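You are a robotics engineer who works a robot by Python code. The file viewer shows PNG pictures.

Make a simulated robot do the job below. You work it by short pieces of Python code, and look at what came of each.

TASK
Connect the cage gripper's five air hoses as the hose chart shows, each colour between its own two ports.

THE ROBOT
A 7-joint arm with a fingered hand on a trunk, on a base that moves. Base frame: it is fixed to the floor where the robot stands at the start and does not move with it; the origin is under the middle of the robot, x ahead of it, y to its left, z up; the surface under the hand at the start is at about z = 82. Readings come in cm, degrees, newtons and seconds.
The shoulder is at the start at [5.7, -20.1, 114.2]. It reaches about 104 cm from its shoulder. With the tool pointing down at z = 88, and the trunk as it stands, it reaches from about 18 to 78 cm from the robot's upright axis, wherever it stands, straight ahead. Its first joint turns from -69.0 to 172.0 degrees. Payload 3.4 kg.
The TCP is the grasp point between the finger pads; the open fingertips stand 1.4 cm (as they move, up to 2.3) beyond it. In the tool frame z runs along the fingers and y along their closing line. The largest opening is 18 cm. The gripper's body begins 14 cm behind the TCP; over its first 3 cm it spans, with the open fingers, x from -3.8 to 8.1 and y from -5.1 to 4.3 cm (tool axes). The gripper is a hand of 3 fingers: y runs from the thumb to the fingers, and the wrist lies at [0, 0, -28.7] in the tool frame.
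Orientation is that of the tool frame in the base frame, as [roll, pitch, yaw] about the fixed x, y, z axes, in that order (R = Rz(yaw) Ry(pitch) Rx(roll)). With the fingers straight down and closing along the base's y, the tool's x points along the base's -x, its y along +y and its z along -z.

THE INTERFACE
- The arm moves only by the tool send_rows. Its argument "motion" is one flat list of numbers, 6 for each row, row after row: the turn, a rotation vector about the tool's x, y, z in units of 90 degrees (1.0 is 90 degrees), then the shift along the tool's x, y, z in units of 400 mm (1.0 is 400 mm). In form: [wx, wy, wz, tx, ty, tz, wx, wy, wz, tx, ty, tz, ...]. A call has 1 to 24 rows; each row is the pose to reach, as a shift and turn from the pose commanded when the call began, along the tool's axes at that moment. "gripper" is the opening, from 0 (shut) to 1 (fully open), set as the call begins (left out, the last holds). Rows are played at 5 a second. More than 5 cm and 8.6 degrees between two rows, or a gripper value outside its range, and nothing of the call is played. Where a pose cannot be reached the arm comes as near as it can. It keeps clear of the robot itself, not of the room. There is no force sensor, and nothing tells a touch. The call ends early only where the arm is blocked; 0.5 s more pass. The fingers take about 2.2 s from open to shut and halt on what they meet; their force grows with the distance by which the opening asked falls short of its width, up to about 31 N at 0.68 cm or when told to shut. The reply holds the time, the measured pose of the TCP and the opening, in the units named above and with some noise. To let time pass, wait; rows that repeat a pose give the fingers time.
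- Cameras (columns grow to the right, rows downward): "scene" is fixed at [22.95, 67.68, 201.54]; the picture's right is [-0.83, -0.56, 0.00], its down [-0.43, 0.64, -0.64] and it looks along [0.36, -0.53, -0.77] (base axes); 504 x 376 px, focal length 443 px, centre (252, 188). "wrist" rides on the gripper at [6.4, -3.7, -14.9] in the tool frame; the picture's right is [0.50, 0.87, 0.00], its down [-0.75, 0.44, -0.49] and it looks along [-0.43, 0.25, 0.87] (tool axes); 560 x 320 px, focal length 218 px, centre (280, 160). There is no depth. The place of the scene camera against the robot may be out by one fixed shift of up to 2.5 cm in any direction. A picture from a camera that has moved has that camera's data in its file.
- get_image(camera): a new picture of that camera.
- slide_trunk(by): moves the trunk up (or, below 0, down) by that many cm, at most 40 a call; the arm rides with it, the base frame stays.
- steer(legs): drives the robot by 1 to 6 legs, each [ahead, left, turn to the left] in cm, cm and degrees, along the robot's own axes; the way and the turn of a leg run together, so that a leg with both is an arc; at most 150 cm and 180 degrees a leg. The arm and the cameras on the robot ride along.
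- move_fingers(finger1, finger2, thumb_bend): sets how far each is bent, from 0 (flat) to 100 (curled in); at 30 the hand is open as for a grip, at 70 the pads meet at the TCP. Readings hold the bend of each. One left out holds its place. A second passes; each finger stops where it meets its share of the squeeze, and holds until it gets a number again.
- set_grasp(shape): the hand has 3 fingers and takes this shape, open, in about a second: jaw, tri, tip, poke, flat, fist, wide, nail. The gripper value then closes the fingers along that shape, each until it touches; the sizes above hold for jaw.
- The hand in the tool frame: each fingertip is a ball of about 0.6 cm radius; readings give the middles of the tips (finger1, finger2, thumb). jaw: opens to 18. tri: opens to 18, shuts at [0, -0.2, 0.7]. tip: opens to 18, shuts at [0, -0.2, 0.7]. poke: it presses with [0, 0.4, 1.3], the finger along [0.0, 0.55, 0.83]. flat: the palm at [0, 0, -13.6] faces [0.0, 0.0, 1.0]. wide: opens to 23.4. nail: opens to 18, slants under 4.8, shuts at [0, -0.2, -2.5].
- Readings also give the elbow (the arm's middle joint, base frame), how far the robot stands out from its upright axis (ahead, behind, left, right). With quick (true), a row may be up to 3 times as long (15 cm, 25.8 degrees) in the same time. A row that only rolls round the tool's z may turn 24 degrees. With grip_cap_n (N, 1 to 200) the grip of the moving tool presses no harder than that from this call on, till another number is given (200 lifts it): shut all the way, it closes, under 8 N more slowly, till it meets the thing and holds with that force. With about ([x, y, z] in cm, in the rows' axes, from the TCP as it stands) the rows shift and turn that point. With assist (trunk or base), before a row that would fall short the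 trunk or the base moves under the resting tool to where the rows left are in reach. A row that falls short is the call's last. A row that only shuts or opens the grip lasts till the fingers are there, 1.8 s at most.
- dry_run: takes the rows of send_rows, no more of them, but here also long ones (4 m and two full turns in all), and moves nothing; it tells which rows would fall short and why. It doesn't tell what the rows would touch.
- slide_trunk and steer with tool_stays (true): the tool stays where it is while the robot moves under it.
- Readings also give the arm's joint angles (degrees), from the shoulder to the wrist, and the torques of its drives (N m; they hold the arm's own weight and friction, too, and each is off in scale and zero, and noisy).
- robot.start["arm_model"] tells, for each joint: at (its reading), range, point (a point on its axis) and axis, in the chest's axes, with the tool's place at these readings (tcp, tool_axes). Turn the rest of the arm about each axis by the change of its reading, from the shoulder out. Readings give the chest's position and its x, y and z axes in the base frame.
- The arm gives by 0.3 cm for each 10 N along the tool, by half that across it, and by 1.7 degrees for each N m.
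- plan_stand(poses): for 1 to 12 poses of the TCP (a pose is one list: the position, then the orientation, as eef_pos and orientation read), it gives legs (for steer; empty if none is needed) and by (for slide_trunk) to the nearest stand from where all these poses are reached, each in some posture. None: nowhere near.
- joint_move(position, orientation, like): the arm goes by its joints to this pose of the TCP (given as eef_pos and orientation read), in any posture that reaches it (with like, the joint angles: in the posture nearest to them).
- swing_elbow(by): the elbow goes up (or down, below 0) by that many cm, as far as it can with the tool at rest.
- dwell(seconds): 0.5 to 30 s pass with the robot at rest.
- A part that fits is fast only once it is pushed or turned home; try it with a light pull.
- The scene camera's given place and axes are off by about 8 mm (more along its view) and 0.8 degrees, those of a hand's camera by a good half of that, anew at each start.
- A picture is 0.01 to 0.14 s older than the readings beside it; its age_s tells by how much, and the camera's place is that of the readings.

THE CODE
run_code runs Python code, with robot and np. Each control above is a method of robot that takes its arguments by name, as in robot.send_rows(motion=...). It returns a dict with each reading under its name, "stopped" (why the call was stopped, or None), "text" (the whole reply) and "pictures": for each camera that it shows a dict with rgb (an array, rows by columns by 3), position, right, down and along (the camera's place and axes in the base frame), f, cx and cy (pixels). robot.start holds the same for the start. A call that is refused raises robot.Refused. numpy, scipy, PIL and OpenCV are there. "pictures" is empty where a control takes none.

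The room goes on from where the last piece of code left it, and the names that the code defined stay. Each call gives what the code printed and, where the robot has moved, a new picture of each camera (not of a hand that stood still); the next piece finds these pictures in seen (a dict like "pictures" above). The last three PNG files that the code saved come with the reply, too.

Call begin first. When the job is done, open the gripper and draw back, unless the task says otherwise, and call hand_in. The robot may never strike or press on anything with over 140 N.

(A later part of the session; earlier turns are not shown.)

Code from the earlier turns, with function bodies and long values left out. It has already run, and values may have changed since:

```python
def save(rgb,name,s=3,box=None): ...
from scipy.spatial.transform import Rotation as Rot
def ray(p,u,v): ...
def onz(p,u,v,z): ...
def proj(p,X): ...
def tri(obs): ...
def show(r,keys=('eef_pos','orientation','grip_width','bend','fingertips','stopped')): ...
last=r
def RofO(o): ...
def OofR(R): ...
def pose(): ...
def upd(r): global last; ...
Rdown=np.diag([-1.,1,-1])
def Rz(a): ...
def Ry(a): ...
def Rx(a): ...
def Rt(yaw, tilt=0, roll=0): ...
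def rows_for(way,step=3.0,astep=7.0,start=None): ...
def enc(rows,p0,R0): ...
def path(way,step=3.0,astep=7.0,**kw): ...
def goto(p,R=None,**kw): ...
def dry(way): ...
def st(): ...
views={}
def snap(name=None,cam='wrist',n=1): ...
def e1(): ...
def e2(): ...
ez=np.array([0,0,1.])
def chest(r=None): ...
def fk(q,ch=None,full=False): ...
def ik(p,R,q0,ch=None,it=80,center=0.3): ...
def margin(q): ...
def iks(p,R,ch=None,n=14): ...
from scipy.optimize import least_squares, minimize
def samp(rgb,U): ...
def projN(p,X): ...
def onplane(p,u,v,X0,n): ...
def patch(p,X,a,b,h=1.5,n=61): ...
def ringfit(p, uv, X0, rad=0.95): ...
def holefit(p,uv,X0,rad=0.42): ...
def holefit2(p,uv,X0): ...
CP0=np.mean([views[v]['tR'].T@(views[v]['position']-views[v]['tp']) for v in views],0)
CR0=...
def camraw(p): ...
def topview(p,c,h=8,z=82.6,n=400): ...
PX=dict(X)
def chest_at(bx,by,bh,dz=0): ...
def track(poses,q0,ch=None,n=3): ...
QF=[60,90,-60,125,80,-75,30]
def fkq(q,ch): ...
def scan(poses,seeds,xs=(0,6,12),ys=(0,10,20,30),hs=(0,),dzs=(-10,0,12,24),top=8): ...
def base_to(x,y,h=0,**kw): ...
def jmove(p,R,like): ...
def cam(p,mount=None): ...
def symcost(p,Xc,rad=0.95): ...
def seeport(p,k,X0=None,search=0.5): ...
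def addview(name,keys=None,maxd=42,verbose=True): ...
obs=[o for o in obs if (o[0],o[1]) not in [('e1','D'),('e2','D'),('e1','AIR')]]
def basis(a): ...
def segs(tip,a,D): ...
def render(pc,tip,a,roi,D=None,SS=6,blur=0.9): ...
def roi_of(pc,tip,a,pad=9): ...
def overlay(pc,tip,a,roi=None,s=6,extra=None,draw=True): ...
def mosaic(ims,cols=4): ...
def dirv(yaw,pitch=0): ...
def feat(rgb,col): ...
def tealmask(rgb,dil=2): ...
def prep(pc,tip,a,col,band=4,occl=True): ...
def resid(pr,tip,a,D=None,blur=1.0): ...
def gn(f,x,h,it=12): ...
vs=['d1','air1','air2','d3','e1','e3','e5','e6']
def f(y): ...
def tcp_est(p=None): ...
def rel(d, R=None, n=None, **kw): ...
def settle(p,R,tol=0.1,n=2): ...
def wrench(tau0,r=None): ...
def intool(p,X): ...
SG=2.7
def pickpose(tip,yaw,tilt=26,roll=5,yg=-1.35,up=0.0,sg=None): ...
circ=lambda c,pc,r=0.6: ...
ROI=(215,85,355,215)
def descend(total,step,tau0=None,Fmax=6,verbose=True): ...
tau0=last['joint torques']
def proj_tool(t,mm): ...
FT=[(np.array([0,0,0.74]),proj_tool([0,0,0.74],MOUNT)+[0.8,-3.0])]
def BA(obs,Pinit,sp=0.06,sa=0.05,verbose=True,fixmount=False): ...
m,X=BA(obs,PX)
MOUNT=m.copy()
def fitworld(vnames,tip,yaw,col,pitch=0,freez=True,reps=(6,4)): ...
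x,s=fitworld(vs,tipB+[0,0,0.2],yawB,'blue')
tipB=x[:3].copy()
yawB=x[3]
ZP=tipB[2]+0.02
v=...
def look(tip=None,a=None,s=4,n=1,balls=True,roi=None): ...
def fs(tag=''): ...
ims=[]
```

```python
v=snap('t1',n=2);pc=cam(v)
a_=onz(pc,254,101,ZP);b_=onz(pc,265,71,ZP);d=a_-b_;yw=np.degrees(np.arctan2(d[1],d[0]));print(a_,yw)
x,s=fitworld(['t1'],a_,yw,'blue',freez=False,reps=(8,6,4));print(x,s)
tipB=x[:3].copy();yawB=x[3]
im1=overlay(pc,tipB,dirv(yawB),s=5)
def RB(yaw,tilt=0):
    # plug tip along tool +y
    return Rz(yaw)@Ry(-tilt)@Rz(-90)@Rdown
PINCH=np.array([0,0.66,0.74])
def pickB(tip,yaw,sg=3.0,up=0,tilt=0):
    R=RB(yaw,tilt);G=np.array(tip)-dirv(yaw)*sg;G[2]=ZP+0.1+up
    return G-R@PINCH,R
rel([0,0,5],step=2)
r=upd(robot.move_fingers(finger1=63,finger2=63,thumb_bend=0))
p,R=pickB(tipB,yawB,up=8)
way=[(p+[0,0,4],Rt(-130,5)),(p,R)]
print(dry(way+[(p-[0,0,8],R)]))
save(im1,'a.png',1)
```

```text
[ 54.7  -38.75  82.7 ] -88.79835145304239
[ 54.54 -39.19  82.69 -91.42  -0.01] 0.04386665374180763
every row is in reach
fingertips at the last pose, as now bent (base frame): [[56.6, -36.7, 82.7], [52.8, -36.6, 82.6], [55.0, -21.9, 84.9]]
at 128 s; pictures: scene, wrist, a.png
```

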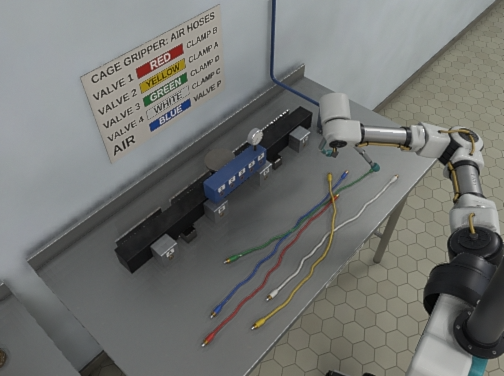

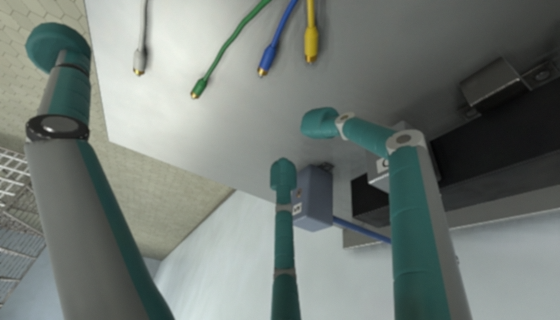

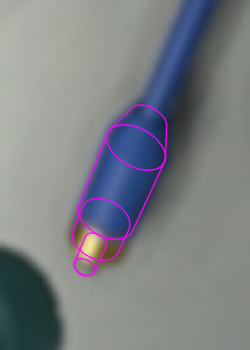

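```python
path(way);st()
p,R=pickB(tipB,yawB,up=1.8)
goto(p,R,step=2);print(settle(p,R));st()
v=snap('t2',n=2)
x,s=fitworld(['t1','t2'],tipB,yawB,'blue',freez=False);print(x,s)
x,s=fitworld(['t2'],tipB,yawB,'blue',freez=False);print(x,s)
save(look(x[:3],dirv(x[3]),s=6),'a.png',1)
```

```text
pos [54.75, -35.57, 91.48] ori [-180.0, 0.1, -1.3] w 13.63 q [65.9, 83.1, -50.2, 106.0, 89.1, -100.6, 112.9] base [5.95, 19.3, 0.1] trunk [-26.9, 27.4]
[-0.01  0.01 -0.05]
pos [54.67, -35.67, 85.34] ori [-180.0, 0.2, -1.3] w 13.63 q [59.9, 83.8, -53.3, 106.4, 86.4, -92.0, 112.6] base [5.95, 19.3, 0.1] trunk [-26.9, 27.4]
[ 54.56 -38.93  82.7  -91.22  -2.29] 0.07546058163175387
[ 54.58 -38.95  82.7  -90.25   0.26] 0.07217346999067377
at 133 s; pictures: scene, wrist, a.png
```

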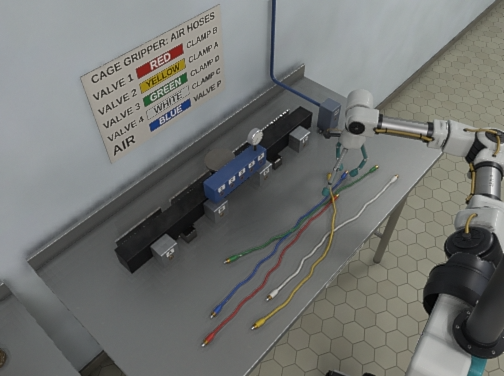

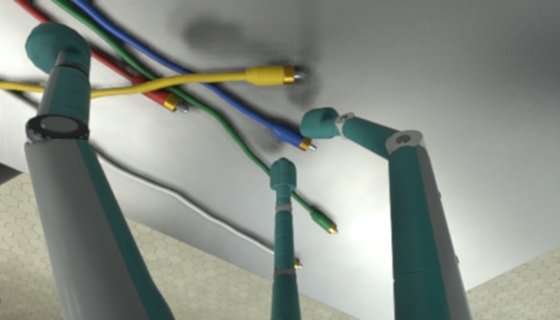

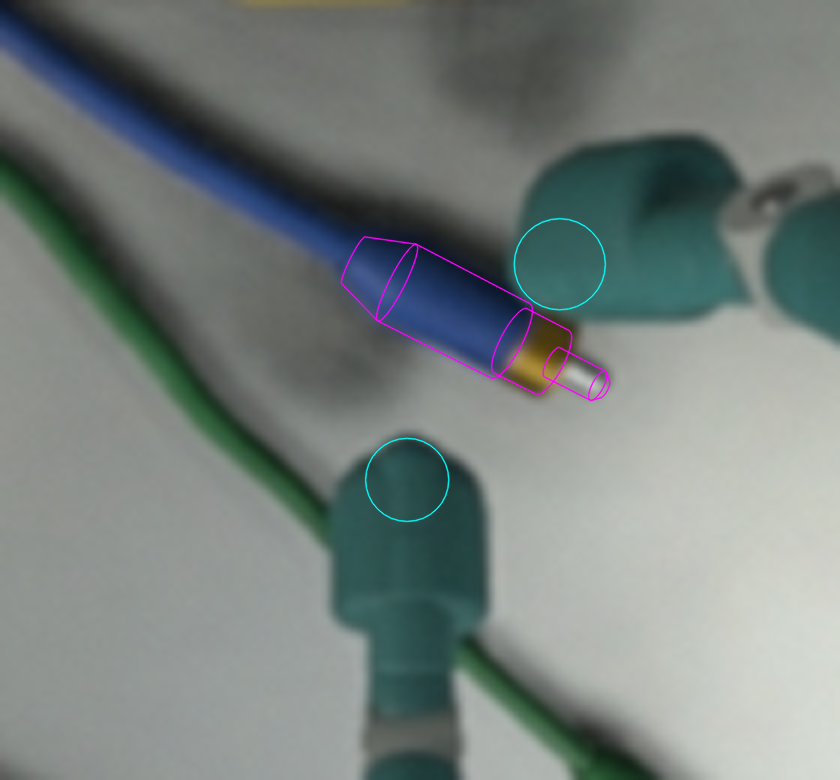

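```python
tipB=x[:3].copy();yawB=-91
p,R=pickB(tipB,yawB,up=1.5);print(settle(p,R))
rel([0,0,-0.7]);tau0=last['joint torques']
descend(1.3,0.1,tau0,Fmax=3)
print(tcp_est()[0])
```

```text
[-0.    0.    0.02]
[54.61, -35.51, 84.17] F [-2.19  0.62  1.41] tips [0. 0. 0.]
[54.61, -35.51, 84.16] F [-1.51 -0.    0.79] tips [0. 0. 0.]
[54.63, -35.3, 84.09] F [-2.7   0.97  2.08] tips [0. 0. 0.]
[54.59, -35.41, 83.86] F [-0.09  0.14  0.35] tips [0. 0. 0.]
[54.59, -35.41, 83.85] F [-2.11  0.61  1.66] tips [0. 0. 0.]
[54.75, -35.33, 83.74] F [-2.27  0.74  1.8 ] tips [0. 0. 0.]
[54.68, -35.42, 83.68] F [-1.13  0.5   0.71] tips [0. 0. 0.]
[54.49, -35.4, 83.56] F [-0.8   1.05  0.59] tips [0. 0. 0.]
[54.76, -35.41, 83.39] F [-0.3   0.34  1.84] tips [0. 0. 0.]
[54.44, -35.27, 83.41] F [-0.87 -0.51  2.06] tips [0.19 0.13 0.  ]
[54.45, -35.3, 83.45] F [ 0.31 -0.45  6.04] tips [0.02 0.13 0.  ]
[ 54.38 -35.24  83.4 ]
at 140 s; pictures: scene, wrist
```

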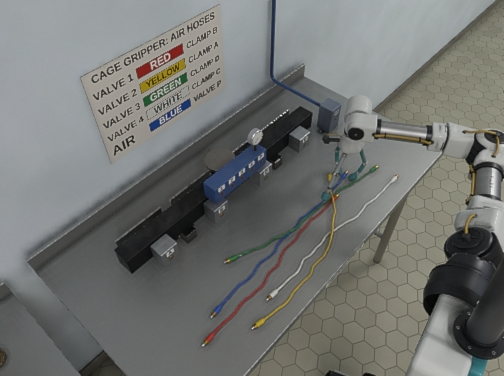

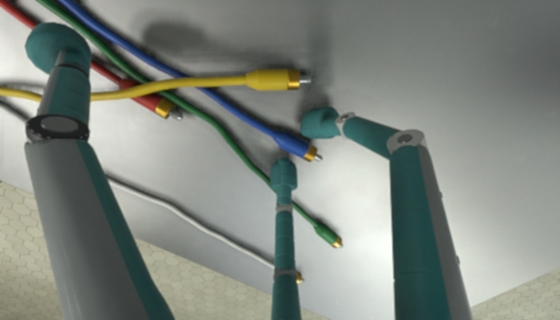

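```python
rel([0,0,0.17]);fs()
ims=[look(tipB,dirv(yawB))]
r=upd(robot.move_fingers(finger1=70,finger2=70));fs();upd(robot.dwell(seconds=0.7));fs()
ims.append(look(tipB,dirv(yawB)))
rel([0,0,0.8]);fs();ims.append(look(balls=False))
rel([0,0,2.5]);fs();ims.append(look(balls=False))
upd(robot.dwell(seconds=3));fs();ims.append(look(balls=False))
save(mosaic(ims,3),'a.png',1)
```

```text
[54.54, -35.38, 83.48] [63.0, 63.0, 2.0] [[1.91, 1.12, 0.76], [-1.86, 1.2, 0.67], [0.04, -13.66, -1.54]] 13.59 F [-1.87  0.93  5.03]
 [54.48, -35.52, 83.69] [66.0, 67.0, 2.0] [[1.16, 0.79, 0.88], [-1.12, 0.68, 0.93], [0.04, -13.66, -1.54]] 13.17 F [-0.82 -0.68  8.29]
 [54.49, -35.54, 83.69] [66.0, 67.0, 2.0] [[1.16, 0.79, 0.88], [-1.12, 0.68, 0.93], [0.04, -13.66, -1.54]] 13.15 F [ 0.75 -0.95  7.74]
 [54.51, -35.31, 84.12] [66.0, 67.0, 2.0] [[1.25, 0.55, 0.93], [-1.12, 0.68, 0.93], [0.04, -13.66, -1.54]] 13.13 F [-1.06 -0.56 -1.22]
 [54.6, -35.39, 86.67] [66.0, 67.0, 2.0] [[1.25, 0.55, 0.93], [-1.12, 0.68, 0.93], [0.04, -13.66, -1.54]] 13.09 F [-2.66  0.4   0.12]
 [54.62, -35.4, 86.67] [66.0, 67.0, 2.0] [[1.25, 0.55, 0.93], [-1.12, 0.68, 0.93], [0.04, -13.66, -1.54]] 13.09 F [-1.5   0.35 -0.14]
at 148 s; pictures: scene, wrist, a.png
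```

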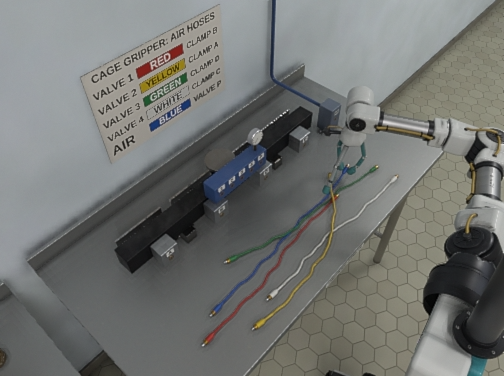

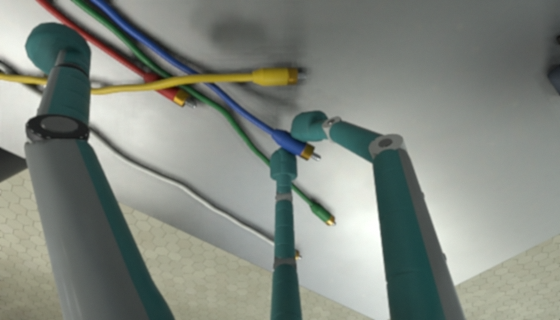

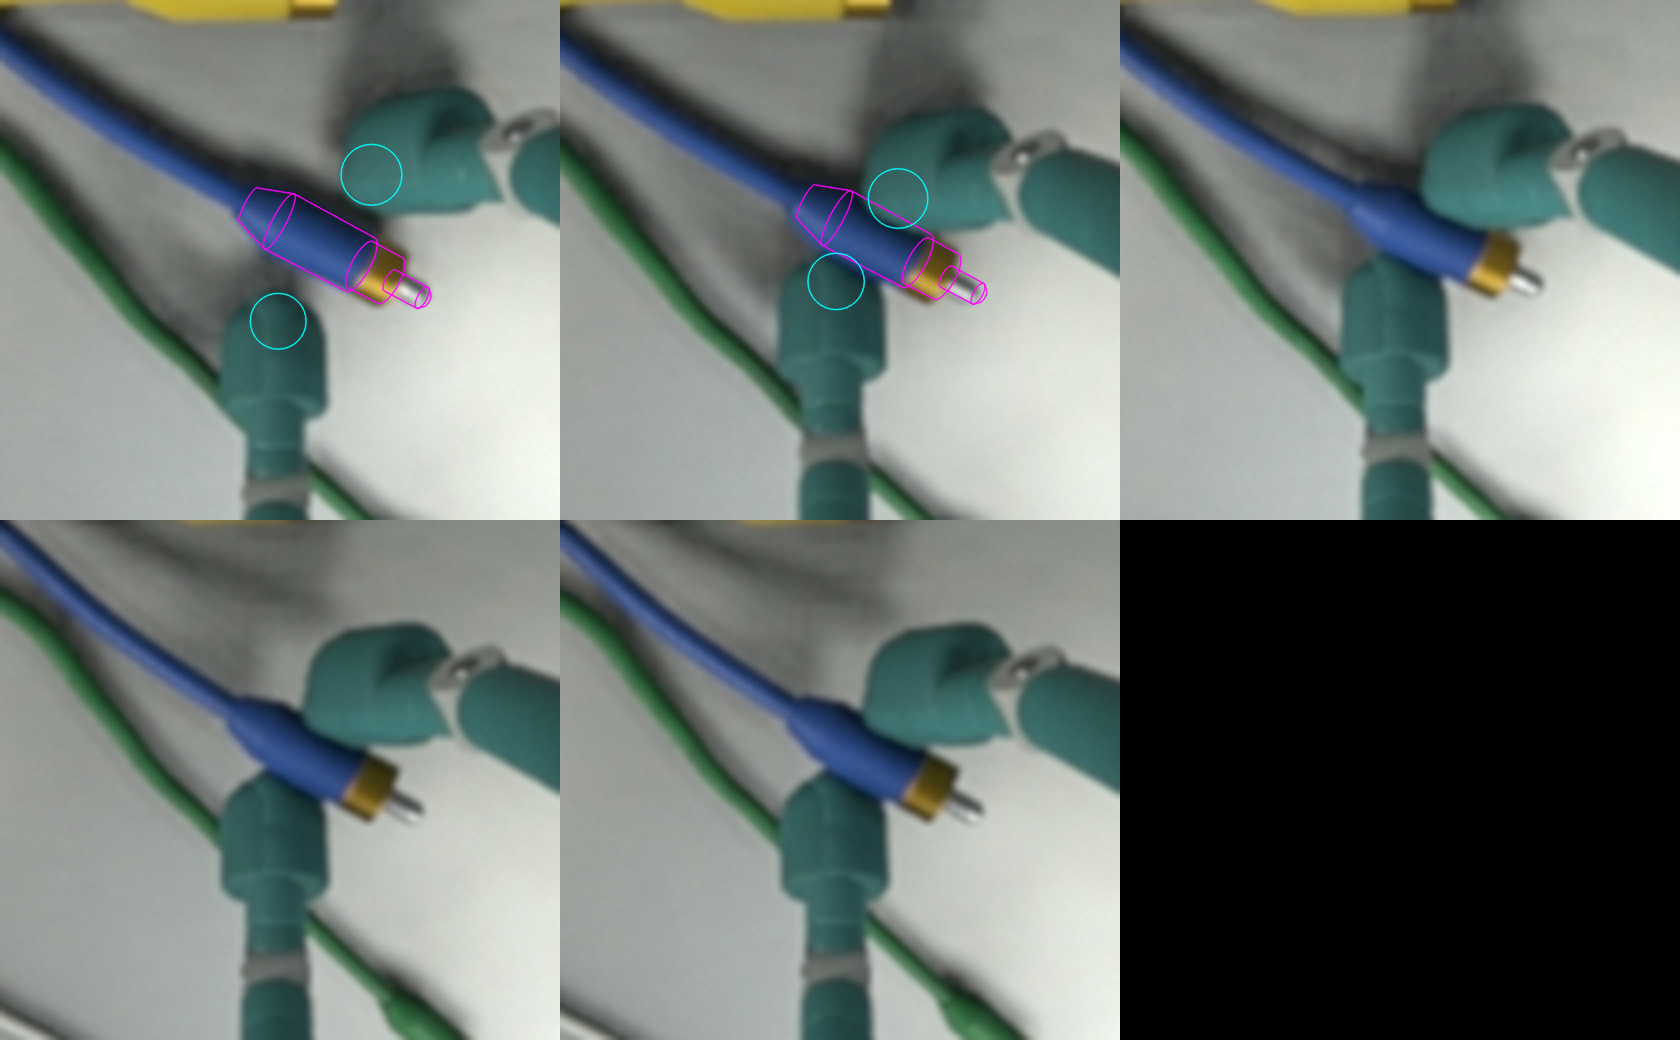

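```python
PSI=-8.0
def camtool(p):
    q=dict(p);q['position']=CP0+CR0@MOUNT[:3];R=CR0@Rot.from_rotvec(np.radians(MOUNT[3:6])).as_matrix()
    q['right'],q['down'],q['along']=R.T;return q
def hp(x):
    # x: lateral, height at pinch, s at pinch, yaw, pitch(tip up +) -> tip, axis in tool frame
    a=np.array([np.sin(np.radians(x[3]))*np.cos(np.radians(x[4])),np.cos(np.radians(x[3]))*np.cos(np.radians(x[4])),-np.sin(np.radians(x[4]))])
    return np.array([x[0],0.66,x[1]])+a*x[2],a
def fithand(p,col,x0=None,prior=None,sig=None,reps=(7,5,4)):
    pc=camtool(p);x=np.array(x0 if x0 is not None else [0,0.9,3.0,0,0],float)
    prior=np.array(prior if prior is not None else [0,0.9,3,0,0],float);sig=np.array(sig if sig is not None else [0.1,0.1,1,10,15])
    for b in reps:
        pr=prep(pc,*hp(x),col,band=b)
        x,r=gn(lambda x:np.r_[resid(pr,*hp(x)),(x-prior)/sig*0.15],x,[.03,.03,.04,0.7,0.7])
    return x,r.std()
v=snap('h1',n=3)
for zz in (0.6,0.9,1.2):
    x,s=fithand(v,'blue',prior=[0,zz,3,0,0],sig=[1,0.005,1,20,20]);print(zz,x,s,hp(x)[0])
xh,s=fithand(v,'blue');print(xh,s,hp(xh)[0])
im1=overlay(camtool(v),*hp(xh),ROI,s=6)
def place(xh,k,d,R=None,tilt=None,off=(0,0)):
    # TCP pose that puts the plug's tip d cm before the port (negative: inside), plug axis along the port axis
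    t,a=hp(xh)
    if R is None:
        R0=RB(PSI);w=R0@a
        R=Rot.from_rotvec(np.cross(w,e1())/max(np.linalg.norm(np.cross(w,e1())),1e-9)*np.arccos(np.clip(w@e1(),-1,1))).as_matrix()@R0
    return PX[k]-e1()*d+off[0]*e2()+off[1]*ez-R@t,R
p,R=place(xh,'AIR',5);p0,R0=pose()
way=[(p0+[0,-2,3],R0),(p+[-2,2,1.5],RB(-40)),(p,R)]
print(dry(way+[place(xh,'AIR',-1)]))
path(way,step=1.5,astep=5);st();fs()
v=snap('h2',n=3);x,s=fithand(v,'blue',xh);print(x,s,hp(x)[0])
save(mosaic([im1,overlay(camtool(v),*hp(x),ROI,s=6)]),'a.png',1)
```

```text
0.6 [ 0.21  0.6   2.89  4.87 18.05] 0.06656932268069088 [ 0.44  3.4  -0.29]
0.9 [ 0.09  0.9   2.95  2.94 13.09] 0.06645524331197561 [0.24 3.53 0.23]
1.2 [-0.02  1.2   3.05  2.87 12.82] 0.06626190750143622 [0.12 3.63 0.52]
[ 0.02  1.08  3.    2.65 12.58] 0.06662706618695609 [0.16 3.59 0.42]
would fall short: row 5, 6 (row 5: the arm is stretched; short by 1.0 cm and 10.0 degrees; no clear posture reaches the last pose from here; it does with the base 7.1 cm ahead and -7.1 to the left and the trunk moved by -15.0; it does with the tool turned by [-24.0, -17.0, 5.0] degrees about the base axes; with assist the robot looks for a place from which the rows are in reach)
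fingertips at the last pose, as now bent (base frame): [[67.1, -54.0, 87.6], [66.6, -56.3, 87.8], [53.6, -52.7, 93.2]]
pos [60.19, -54.17, 89.12] ori [-170.9, 1.2, 71.1] w 13.21 q [97.3, 52.5, -89.2, 25.5, 85.9, -100.2, -8.3] base [5.95, 19.3, 0.1] trunk [-26.9, 27.4]
 [60.19, -54.17, 89.12] [66.0, 67.0, 2.0] [[1.14, 0.66, 1.0], [-1.0, 0.54, 0.89], [0.04, -13.66, -1.54]] 13.21 F [ -6.45  -7.14 -14.6 ]
[  0.15   1.23   2.97 -18.27  27.24] 0.07702261494233481 [-0.68  3.17 -0.13]
at 154 s; pictures: scene, wrist, a.png
```

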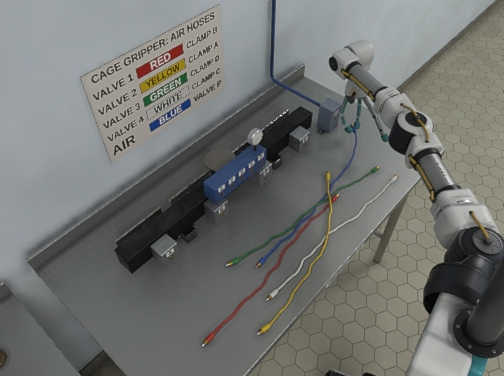

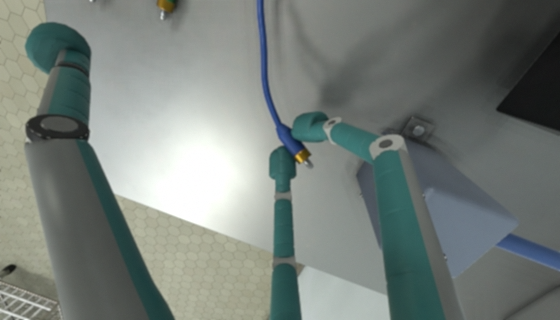

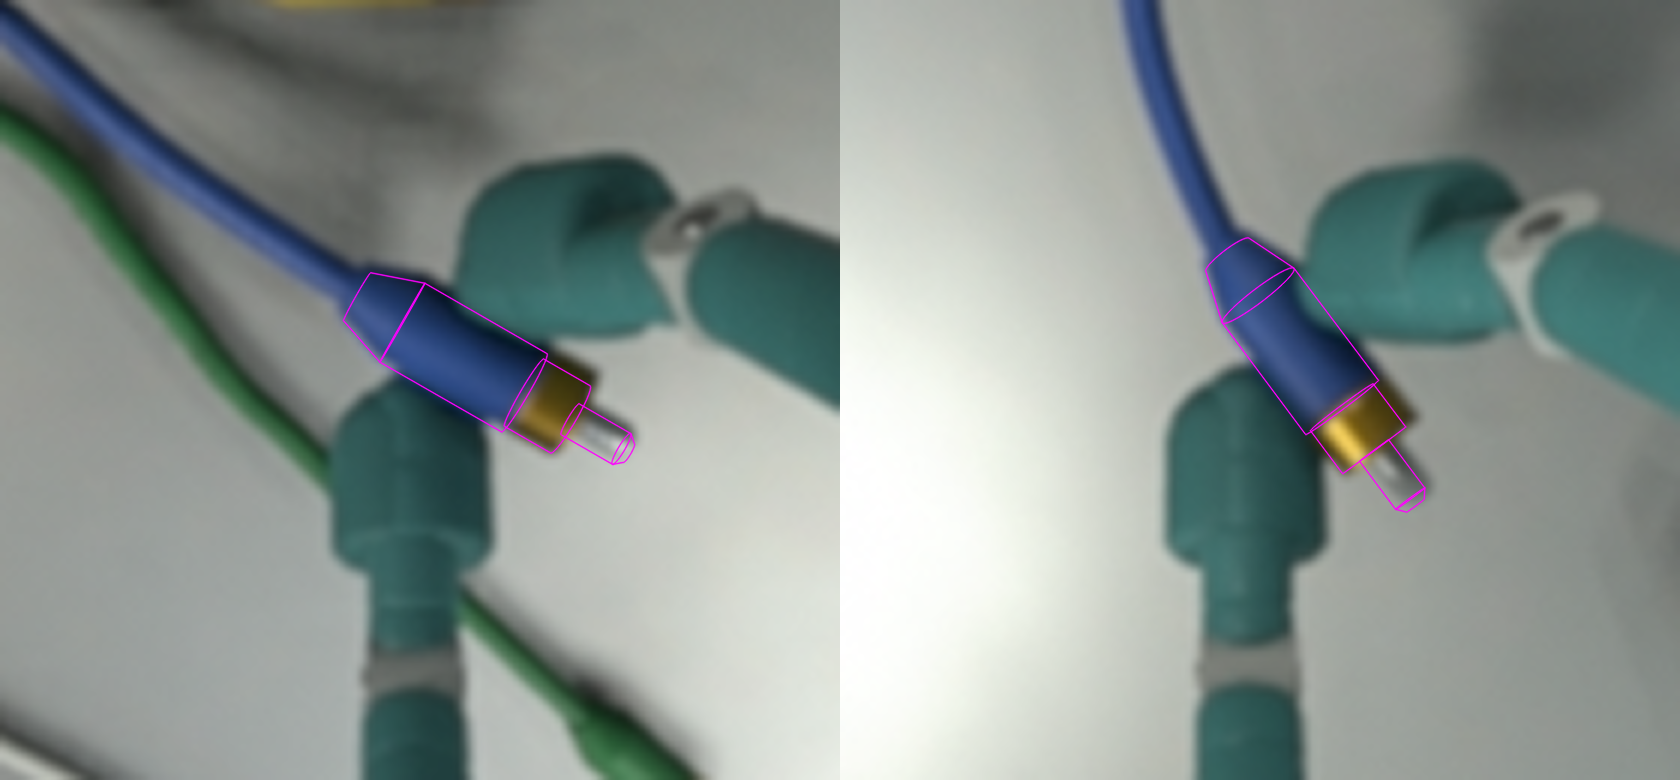

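```python
np.set_printoptions(precision=1,suppress=True,linewidth=160)
p0,R0=pose()
poses=[(p0,R0),(PX['AIR']-8*e1()+[0,0,1],RB(PSI,0)),(PX['AIR']-3*e1()+[0,0,1],RB(PSI+15,10)),(PX['AIR']-3*e1()+[0,0,1],RB(PSI-10,0))]
res=scan(poses,[last['joint angles']],xs=(6,12,16),ys=(-10,0,10),dzs=(-8,0))
np.set_printoptions(precision=2,suppress=True,linewidth=160)
```

```text
18 (6, -10, 0, 0) [ 96.2  72.3 -89.2 106.   90.4 -91.1  41.6] [ 95.   65.4 -87.7  94.7  89.7 -91.6  47.2] [ 25.9 -65.9 116.5] [ 30.1 -63.8 116.2]
16 (12, -10, 0, 0) [ 91.8  80.7 -84.2 117.3  90.2 -91.9  44.5] [ 90.6  74.  -82.5 107.4  89.3 -92.8  51.2] [ 26.6 -67.6 116. ] [ 30.8 -66.3 115.5]
16 (6, 0, 0, 0) [ 94.5  75.1 -87.2  94.   89.7 -91.6  26.8] [ 93.4  67.1 -85.4  81.7  88.7 -92.3  32.4] [ 24.2 -56.5 116.2] [ 29.1 -54.4 115.8]
16 (16, -10, 0, 0) [ 85.8  86.2 -78.1 124.2  90.4 -91.9  45.8] [ 84.1  79.4 -75.6 114.9  89.2 -93.5  53.1] [ 26.9 -68.3 116. ] [ 31.2 -67.4 115.1]
15 (6, 10, 0, 0) [ 94.2  73.7 -86.4  76.5  89.  -91.8  10.7] [ 93.2  63.8 -84.1  60.9  87.2 -92.5  14.8] [ 25.  -46.2 116.1] [ 31.  -43.3 115.8]
15 (12, 0, 0, 0) [ 88.6  84.1 -80.9 105.5  89.7 -92.   29.3] [ 87.4  76.6 -78.6  95.2  88.3 -93.3  36.3] [ 24.3 -58.1 115.9] [ 29.1 -56.9 115.2]
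14 (12, 10, 0, 0) [ 89.   83.5 -81.1  89.3  89.1 -92.1  13.6] [ 88.3  75.1 -78.8  77.5  87.2 -93.4  20.1] [ 24.7 -48.  115.9] [ 30.1 -46.5 115.3]
14 (16, 0, 0, 0) [ 79.6  90.  -72.5 112.3  90.4 -91.2  30.1] [ 77.5  82.3 -68.5 102.9  88.3 -93.8  37.9] [ 24.3 -58.6 116.4] [ 29.2 -57.9 114.9]
at 154 s; pictures: none, as the robot has not moved
```

```python
r=base_to(8,0,tool_stays=True);st()
def hand(col,x0,n=2,zz=None,roi=None,s=4):
    v=snap(n=n);x,sd=fithand(v,col,x0,prior=[0,zz or 1.05,3,0,0],sig=[0.1,0.1,1,30,30])
    t,a=hp(x);pe,Re=tcp_est(v);w=Re@a
    print('hand',x,'res %.3f'%sd,'| world tip',pe+Re@t,'yaw %.1f pitch %.1f'%(np.degrees(np.arctan2(w[1],w[0])),np.degrees(np.arcsin(w[2]))))
    return x,overlay(camtool(v),t,a,roi or ROI,s=s),v
xh,im,v=hand('blue',x);ims=[im]
r=upd(robot.move_fingers(finger1=80,finger2=80));fs()
xh,im,v=hand('blue',xh);ims.append(im)
goto(PX['AIR']-9*e1()+[0,0,0.3],RB(PSI,0),step=1,astep=4);st()
xh,im,v=hand('blue',xh);ims.append(im)
save(mosaic(ims),'a.png',1)
```

```text
pos [59.84, -53.06, 89.33] ori [-171.1, 1.0, 71.1] w 12.97 q [97.4, 73.6, -88.0, 92.4, 94.9, -101.0, 38.4] base [8.24, 0.99, -0.1] trunk [-26.9, 27.4]
hand [ 0.08  1.06  3.49 -6.76 27.34] res 0.043 | world tip [ 63.18 -54.54  89.25] yaw -25.0 pitch 18.5
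 [59.81, -53.17, 89.35] [73.0, 72.0, 2.0] [[0.25, -0.69, -0.02], [-0.38, -0.47, 0.16], [0.04, -13.66, -1.54]] 11.63 F [-13.92  -8.54   1.77]
hand [ -0.01   1.05   3.1  -10.33   7.45] res 0.008 | world tip [ 62.86 -54.85  88.09] yaw -29.3 pitch -1.1
pos [59.95, -54.1, 87.54] ori [-179.9, 0.2, 82.0] w 10.83 q [94.8, 80.1, -87.7, 101.0, 89.5, -91.4, 28.8] base [8.24, 0.97, -0.1] trunk [-26.9, 27.4]
hand [-0.    1.05  2.9  -9.88  2.26] res 0.011 | world tip [ 63.25 -55.    86.59] yaw -17.8 pitch 2.1
at 162 s; pictures: scene, wrist, a.png
```

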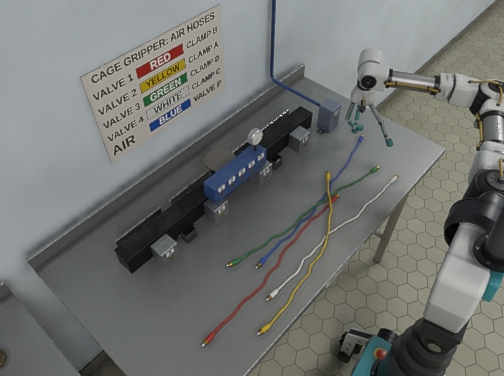

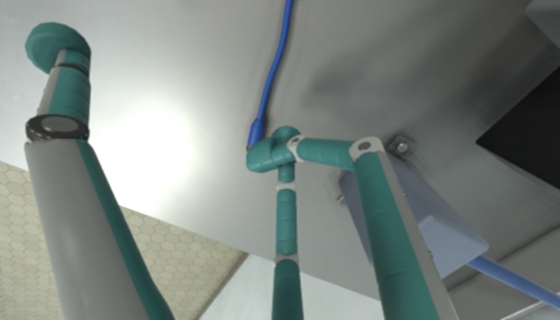

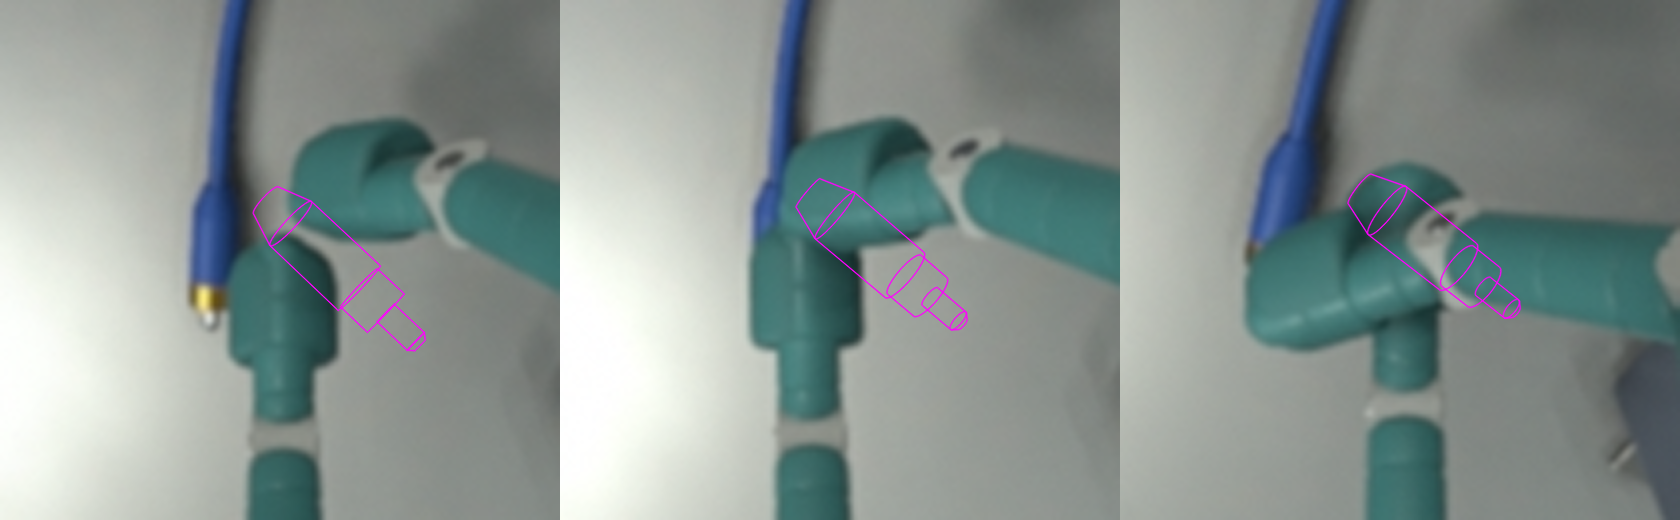

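```python
r=upd(robot.move_fingers(finger1=60,finger2=60,thumb_bend=50))
rel([-2,0,5],step=2)
def grid(im,h,n,stepcm=1):
    im=np.clip(im,0,255).astype(np.uint8).copy()
    for s in np.arange(-h,h+.01,stepcm):
        i=int(round((s+h)/(2*h)*(n-1)))
        for j in range(0,n,4):
            c=(255,0,0) if abs(s)<1e-6 else (255,255,0)
            if j%8==0 or abs(s)<1e-6: im[min(i,n-1),j]=c;im[j,min(i,n-1)]=c
    return im
ims=[grid(patch(cam(views[v]),PX[k],-e2(),-ez,7,561),7,561) for v,k in [('d2','AIR'),('c1','D'),('e6','C'),('e6','P'),('c1','P'),('e5','D')]]
save(mosaic(ims,3),'a.png',1)
```

```text
at 164 s; pictures: scene, wrist, a.png
```

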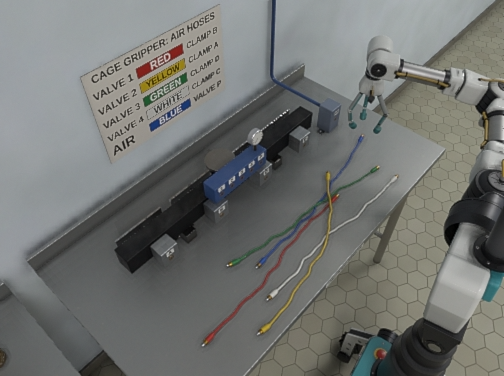

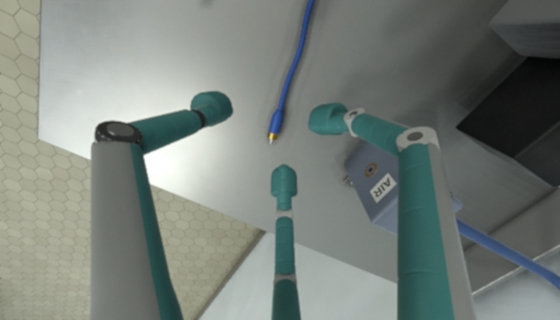

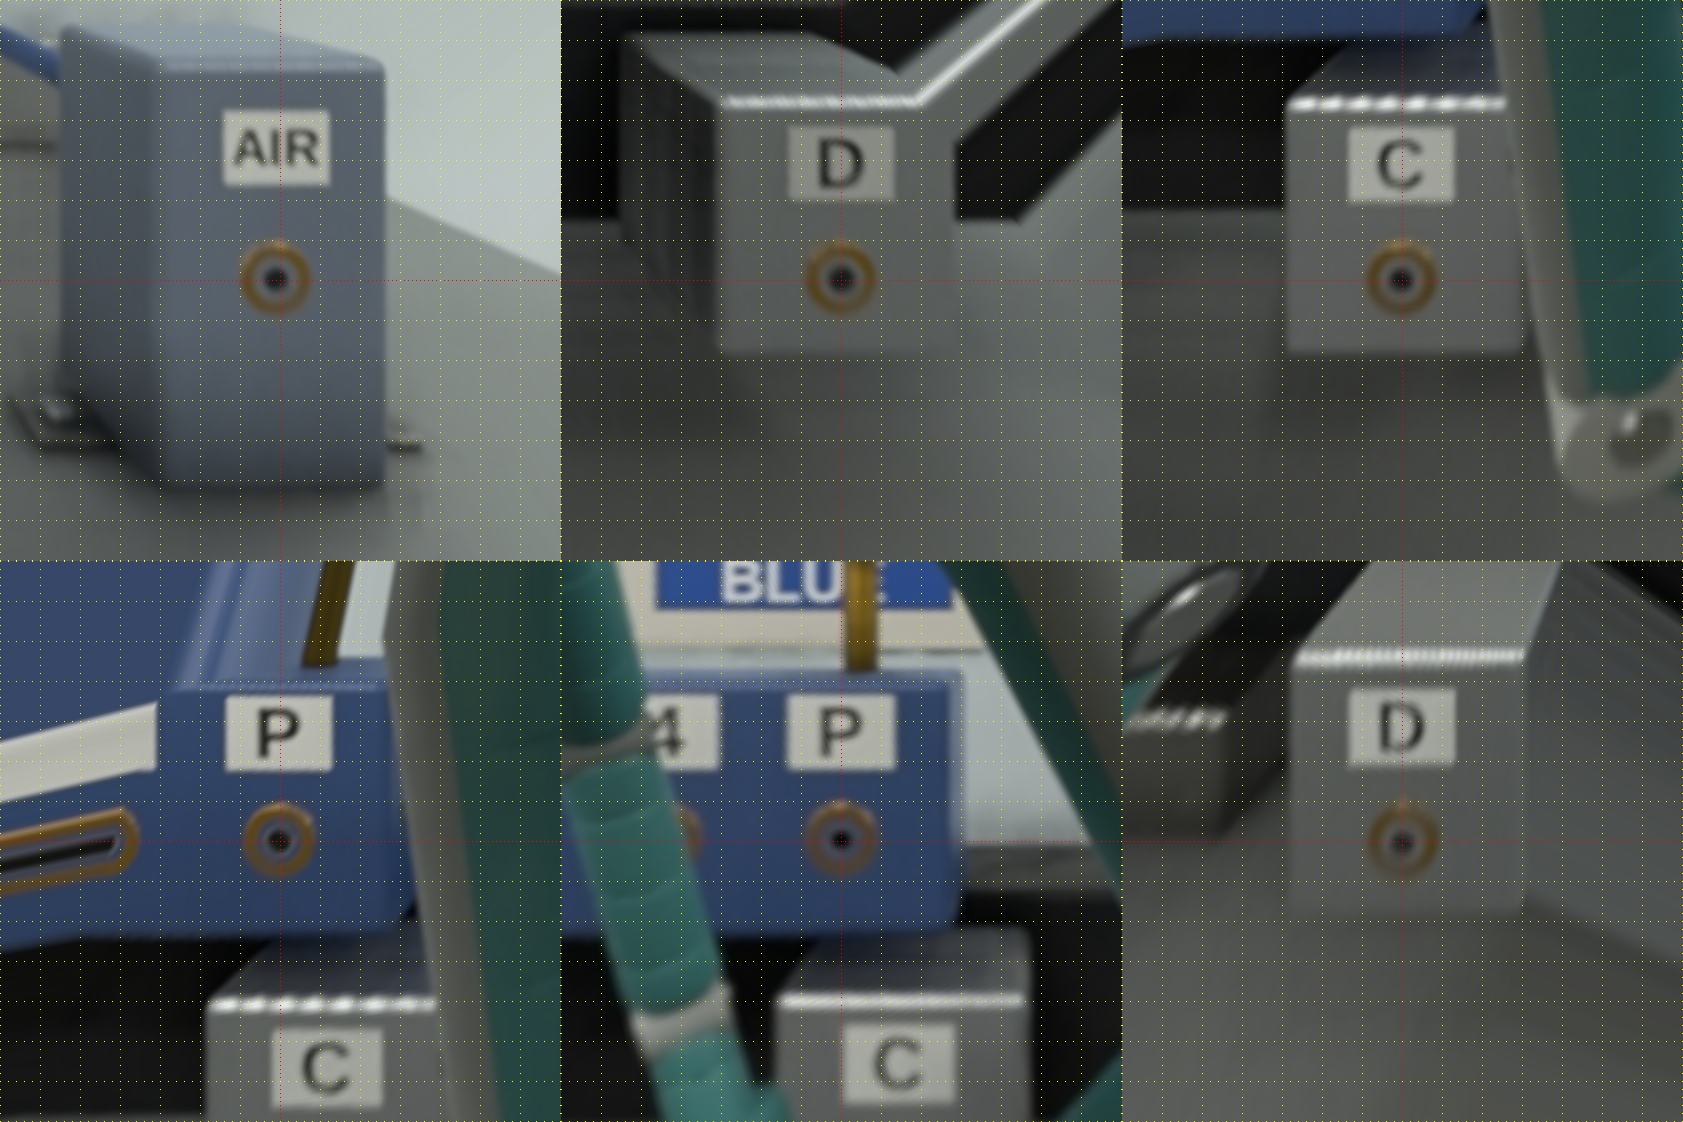

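```python
def findplug(v,col,uvtip,uvback):
    pc=cam(v);a_=onz(pc,*uvtip,ZP);b_=onz(pc,*uvback,ZP);d=a_-b_;yw=np.degrees(np.arctan2(d[1],d[0]))
    x,s=fitworld([v],a_,yw,col,freez=False,reps=(8,6,4));print('plug',x,'res %.3f'%s)
    return x[:3].copy(),x[3],overlay(pc,x[:3],dirv(x[3],x[4]),s=5)
v=snap(n=2);tipB,yawB,im=findplug(v,'blue',(271,143),(281,110))
ZT=82.08
def pickpose(tip,yaw,tilt=18,roll=3,yg=-1.1,up=0.0,sg=3.1):
    R=Rt(yaw,tilt,roll);G=np.array(tip)-dirv(yaw)*sg
    p=G-R@np.array([0,yg,0.8])
    low=min((p+R@np.array(t))[2] for t in ([0.62,0.3,0.74],[0,-2.85,0.72]))-0.6
    p[2]+=ZT-low+up
    return p,R
p,R=pickpose(tipB,yawB);print(p)
poses=[(p+[0,0,8],R),(p,R),(p+[2,-2,6],Rt(-40,18)),(PX['AIR']-8*e1()+[0,0,1],Rt(PSI,18)),(PX['AIR']-2*e1()+[0,0,1],Rt(PSI,25))]
np.set_printoptions(precision=1,suppress=True,linewidth=160)
qs,w,e=track(poses,last['joint angles']);print(w,e,qs)
res=scan(poses,[last['joint angles'],QF],xs=(2,8),ys=(0,8,15),dzs=(0,12))
np.set_printoptions(precision=2,suppress=True,linewidth=160)
save(im,'a.png',1)
```

```text
plug [ 58.11 -59.03  82.7  -83.52   0.29] res 0.044
[ 58.79 -55.58  83.56]
17.958093360878678 1.0909090000761746e-13 [array([ 88.6,  82.7, -80.8, 114.4,  72.3, -97. ,  24.2]), array([ 76. ,  82.3, -79.4, 113.6,  66.3, -88. ,  27. ]), array([ 73.4,  87.9, -68.5, 112.7,  72.5, -81.9, -24.1]), array([ 65.6,  91.2, -62.2, 114.2,  79.8, -72.2, -57.1]), array([ 61.6,  86.5, -58.8, 109. ,  73.8, -66.4, -57. ])]
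39 (8, 15, 0, 12) [ 54.6  78.9 -70.3  87.6  63.4 -67.8  10.1] [ 49.1  80.5 -56.2  80.9  81.2 -51.7 -81.4] [ 21.5 -42.8 122. ] [ 20.5 -43.1 122.6]
38 (8, 15, 0, 12) [ 51.2  78.6 -66.2  87.6  62.8 -68.5   9.7] [ 47.8  80.3 -54.7  80.9  80.9 -52.  -81.4] [ 21.4 -42.7 121.5] [ 20.5 -43.1 122.5]
37 (2, 15, 0, 12) [ 62.7  69.4 -73.7  74.9  63.7 -70.2   5.1] [ 59.2  69.8 -58.9  67.4  78.8 -57.  -86.4] [ 21.2 -40.5 119.7] [ 20.7 -40.7 119.8]
36 (2, 15, 0, 12) [ 61.6  69.3 -72.1  74.8  63.2 -70.6   4.9] [ 59.   69.7 -58.6  67.4  78.7 -57.1 -86.5] [ 21.2 -40.5 119.5] [ 20.7 -40.7 119.8]
35 (8, 8, 0, 12) [ 55.2  79.1 -72.3  98.5  59.8 -71.6  20.8] [ 47.9  82.8 -58.7  94.1  73.1 -50.7 -66.4] [ 21.4 -49.8 122. ] [ 19.3 -50.4 123.5]
34 (8, 8, 0, 12) [ 52.3  78.9 -68.8  98.4  59.4 -72.2  20.4] [ 46.8  82.7 -57.5  94.1  73.  -50.8 -66.5] [ 21.3 -49.8 121.7] [ 19.3 -50.4 123.4]
34 (2, 8, 0, 12) [ 63.5  70.4 -76.6  86.8  61.1 -73.5  16.4] [ 57.5  73.  -62.1  82.4  72.7 -55.7 -71.3] [ 20.8 -47.8 120.1] [ 18.9 -48.6 120.5]
33 (2, 8, 0, 12) [ 62.6  70.3 -75.5  86.8  60.8 -73.8  16.2] [ 57.4  73.  -61.9  82.4  72.7 -55.7 -71.3] [ 20.7 -47.8 120. ] [ 18.9 -48.6 120.5]
at 164 s; pictures: a.png
```

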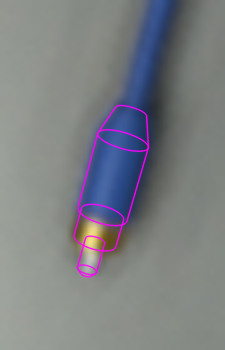

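```python
def safe_path(way,**kw):
    t=dry(way)
    if not t.startswith('every'): print(t); raise RuntimeError('not in reach')
    return path(way,**kw)
r=upd(robot.move_fingers(finger1=70,finger2=70,thumb_bend=59))
p,R=pickpose(tipB,yawB,up=2.2)
safe_path([(p+[0,0,6],R),(p,R)],step=2);print(settle(p,R));st()
v2=snap(n=2);x,s=fitworld([v2],tipB,yawB,'blue',freez=False);print(x,s)
tipB=x[:3].copy();yawB=x[3]
ims=[look(tipB,dirv(yawB))]
p,R=pickpose(tipB,yawB,up=1.3);print(settle(p,R,tol=0.08))
rel([0,0,-0.6]);tau0=last['joint torques']
descend(1.0,0.1,tau0,Fmax=3.5)
v=snap();print(tcp_est(v)[0],p[2]-1.3,'plug in tool',intool(v,tipB-dirv(yawB)*3.1))
ims.append(look(tipB,dirv(yawB)));save(mosaic(ims),'a.png',1.4)
```

```text
[-0.03 -0.02 -0.06]
pos [58.82, -55.58, 85.68] ori [176.8, 17.8, 95.3] w 2.07 q [88.5, 82.9, -89.2, 115.1, 68.6, -90.0, 27.5] base [8.24, 0.97, -0.1] trunk [-26.9, 27.4]
[ 58.11 -59.06  82.7  -83.28   1.13] 0.05476813496796001
[ 0.03 -0.05 -0.03]
[58.91, -55.66, 84.21] F [-0.14 -0.55 -0.29] tips [0. 0. 0.]
[58.79, -55.68, 84.23] F [-0.21 -1.09 -0.19] tips [0. 0. 0.]
[58.81, -55.7, 84.01] F [ 0.68 -0.27 -0.45] tips [0. 0. 0.]
[58.81, -55.71, 83.99] F [-1.08 -0.31  0.89] tips [0. 0. 0.]
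[58.77, -55.52, 83.8] F [-0.92 -0.15  0.99] tips [0. 0. 0.]
[58.67, -55.58, 83.75] F [ 0.18  0.25 -0.02] tips [0. 0. 0.]
[58.66, -55.61, 83.73] F [-1.14  0.01  1.  ] tips [0. 0. 0.]
[58.77, -55.72, 83.56] F [-0.47 -0.3   2.  ] tips [0.17 0.21 0.15]
[58.8, -55.63, 83.66] F [1.36 0.01 5.62] tips [0.17 0.21 0.08]
[ 58.75 -55.6   83.69] 83.55844449499885 plug in tool [ 0.05 -1.09  0.98]
at 175 s; pictures: scene, wrist, a.png
```

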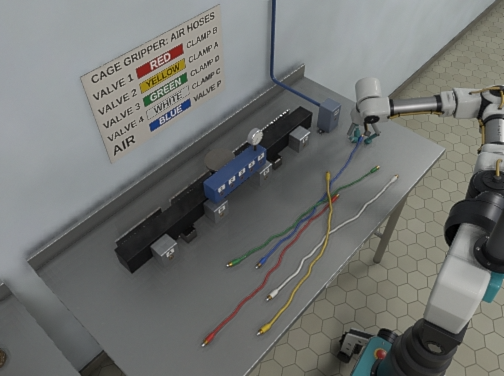

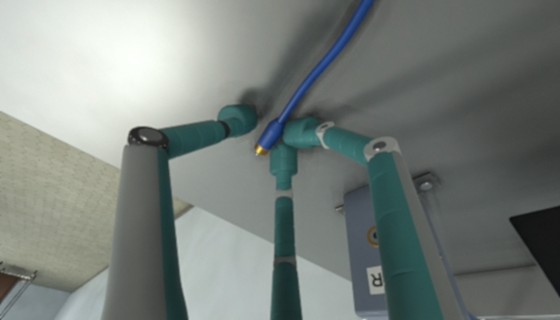

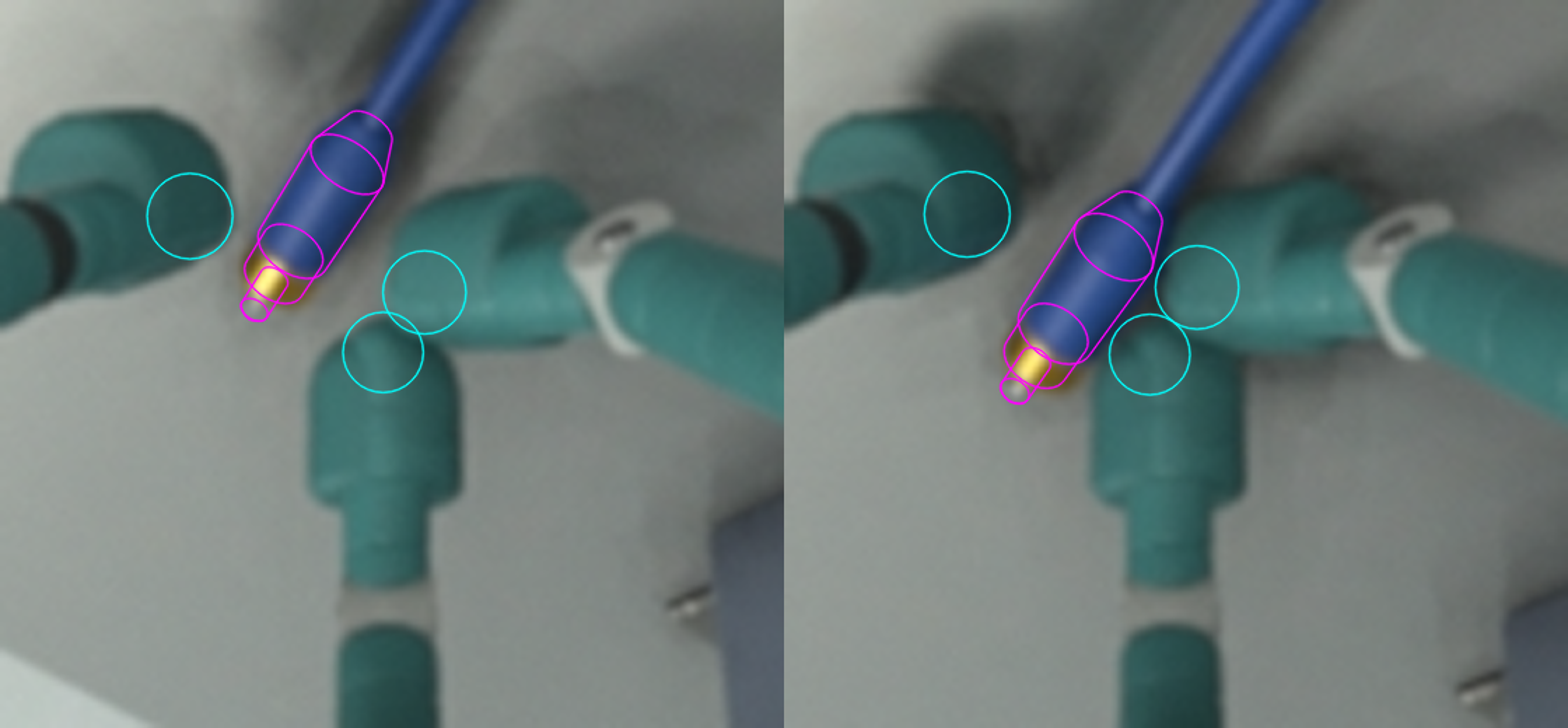

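```python
def hp(x):
    # x: lateral (tool y), height (tool z) at x=0, s there, yaw (to +y), tilt (tip toward +z)
    a=np.array([-np.cos(np.radians(x[3]))*np.cos(np.radians(x[4])),np.sin(np.radians(x[3])),np.cos(np.radians(x[3]))*np.sin(np.radians(x[4]))])
    return np.array([0,x[0],x[1]])+a*x[2],a
def hand(col,x0,n=2,prior=None,sig=None,roi=None,s=4):
    v=snap(n=n);x,sd=fithand(v,col,x0,prior=prior if prior is not None else [-0.7,1.0,3.1,0,18],sig=sig if sig is not None else [0.3,0.1,0.3,20,10])
    t,a=hp(x);pe,Re=tcp_est(v);w=Re@a
    print('hand',x,'res %.3f'%sd,'| world tip',pe+Re@t,'yaw %.1f pitch %.1f'%(np.degrees(np.arctan2(w[1],w[0])),np.degrees(np.arcsin(w[2]))))
    return x,overlay(camtool(v),t,a,roi or ROI,s=s),v
r=upd(robot.move_fingers(thumb_bend=67));fs();upd(robot.dwell(seconds=0.7));fs()
xh,im,v=hand('blue',[-0.7,1.0,3.1,0,18]);ims=[im]
rel([0,0,0.7]);fs();xh,im,v=hand('blue',xh);ims.append(im)
rel([0,0,2.0]);fs();xh,im,v=hand('blue',xh);ims.append(im)
upd(robot.dwell(seconds=4));fs();xh,im,v=hand('blue',xh);ims.append(im)
ims.append(look(balls=False))
save(mosaic(ims,3),'a.png',1)
```

```text
[58.75, -55.59, 83.7] [70.0, 70.0, 65.0] [[0.58, 0.28, 0.83], [-0.59, 0.29, 0.61], [0.0, -1.97, 0.92]] 0.91 F [-2.64 -0.03  7.01]
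 [58.75, -55.6, 83.7] [70.0, 70.0, 65.0] [[0.67, 0.32, 0.68], [-0.54, 0.17, 0.67], [0.09, -1.99, 0.78]] 0.91 F [-2.51 -0.21  7.16]
hand [-0.72  1.14  2.94  0.63  8.7 ] res 0.063 | world tip [ 58.35 -58.95  83.04] yaw -83.1 pitch 9.3
 [58.69, -55.63, 84.1] [69.0, 69.0, 67.0] [[0.7, 0.63, 0.77], [-0.63, 0.56, 0.77], [-0.01, -1.73, 0.84]] 0.88 F [ 1.14 -0.74 -2.32]
hand [-0.27  1.14  2.87 -0.27 12.74] res 0.065 | world tip [ 58.75 -58.86  83.31] yaw -83.8 pitch 5.0
 [58.74, -55.69, 85.97] [70.0, 69.0, 68.0] [[0.6, 0.46, 0.73], [-0.48, 0.44, 0.76], [-0.02, -1.65, 1.04]] 0.73 F [-1.49 -0.07 -0.22]
hand [-0.44  1.16  2.9   1.16 14.33] res 0.062 | world tip [ 58.72 -59.    85.  ] yaw -82.3 pitch 3.6
 [58.77, -55.68, 85.97] [70.0, 69.0, 68.0] [[0.6, 0.46, 0.73], [-0.48, 0.44, 0.76], [-0.02, -1.65, 1.04]] 0.73 F [-0.5  -0.32 -0.57]
hand [-0.44  1.16  2.9   1.17 14.32] res 0.062 | world tip [ 58.75 -59.    85.  ] yaw -82.3 pitch 3.6
at 182 s; pictures: scene, wrist, a.png
```

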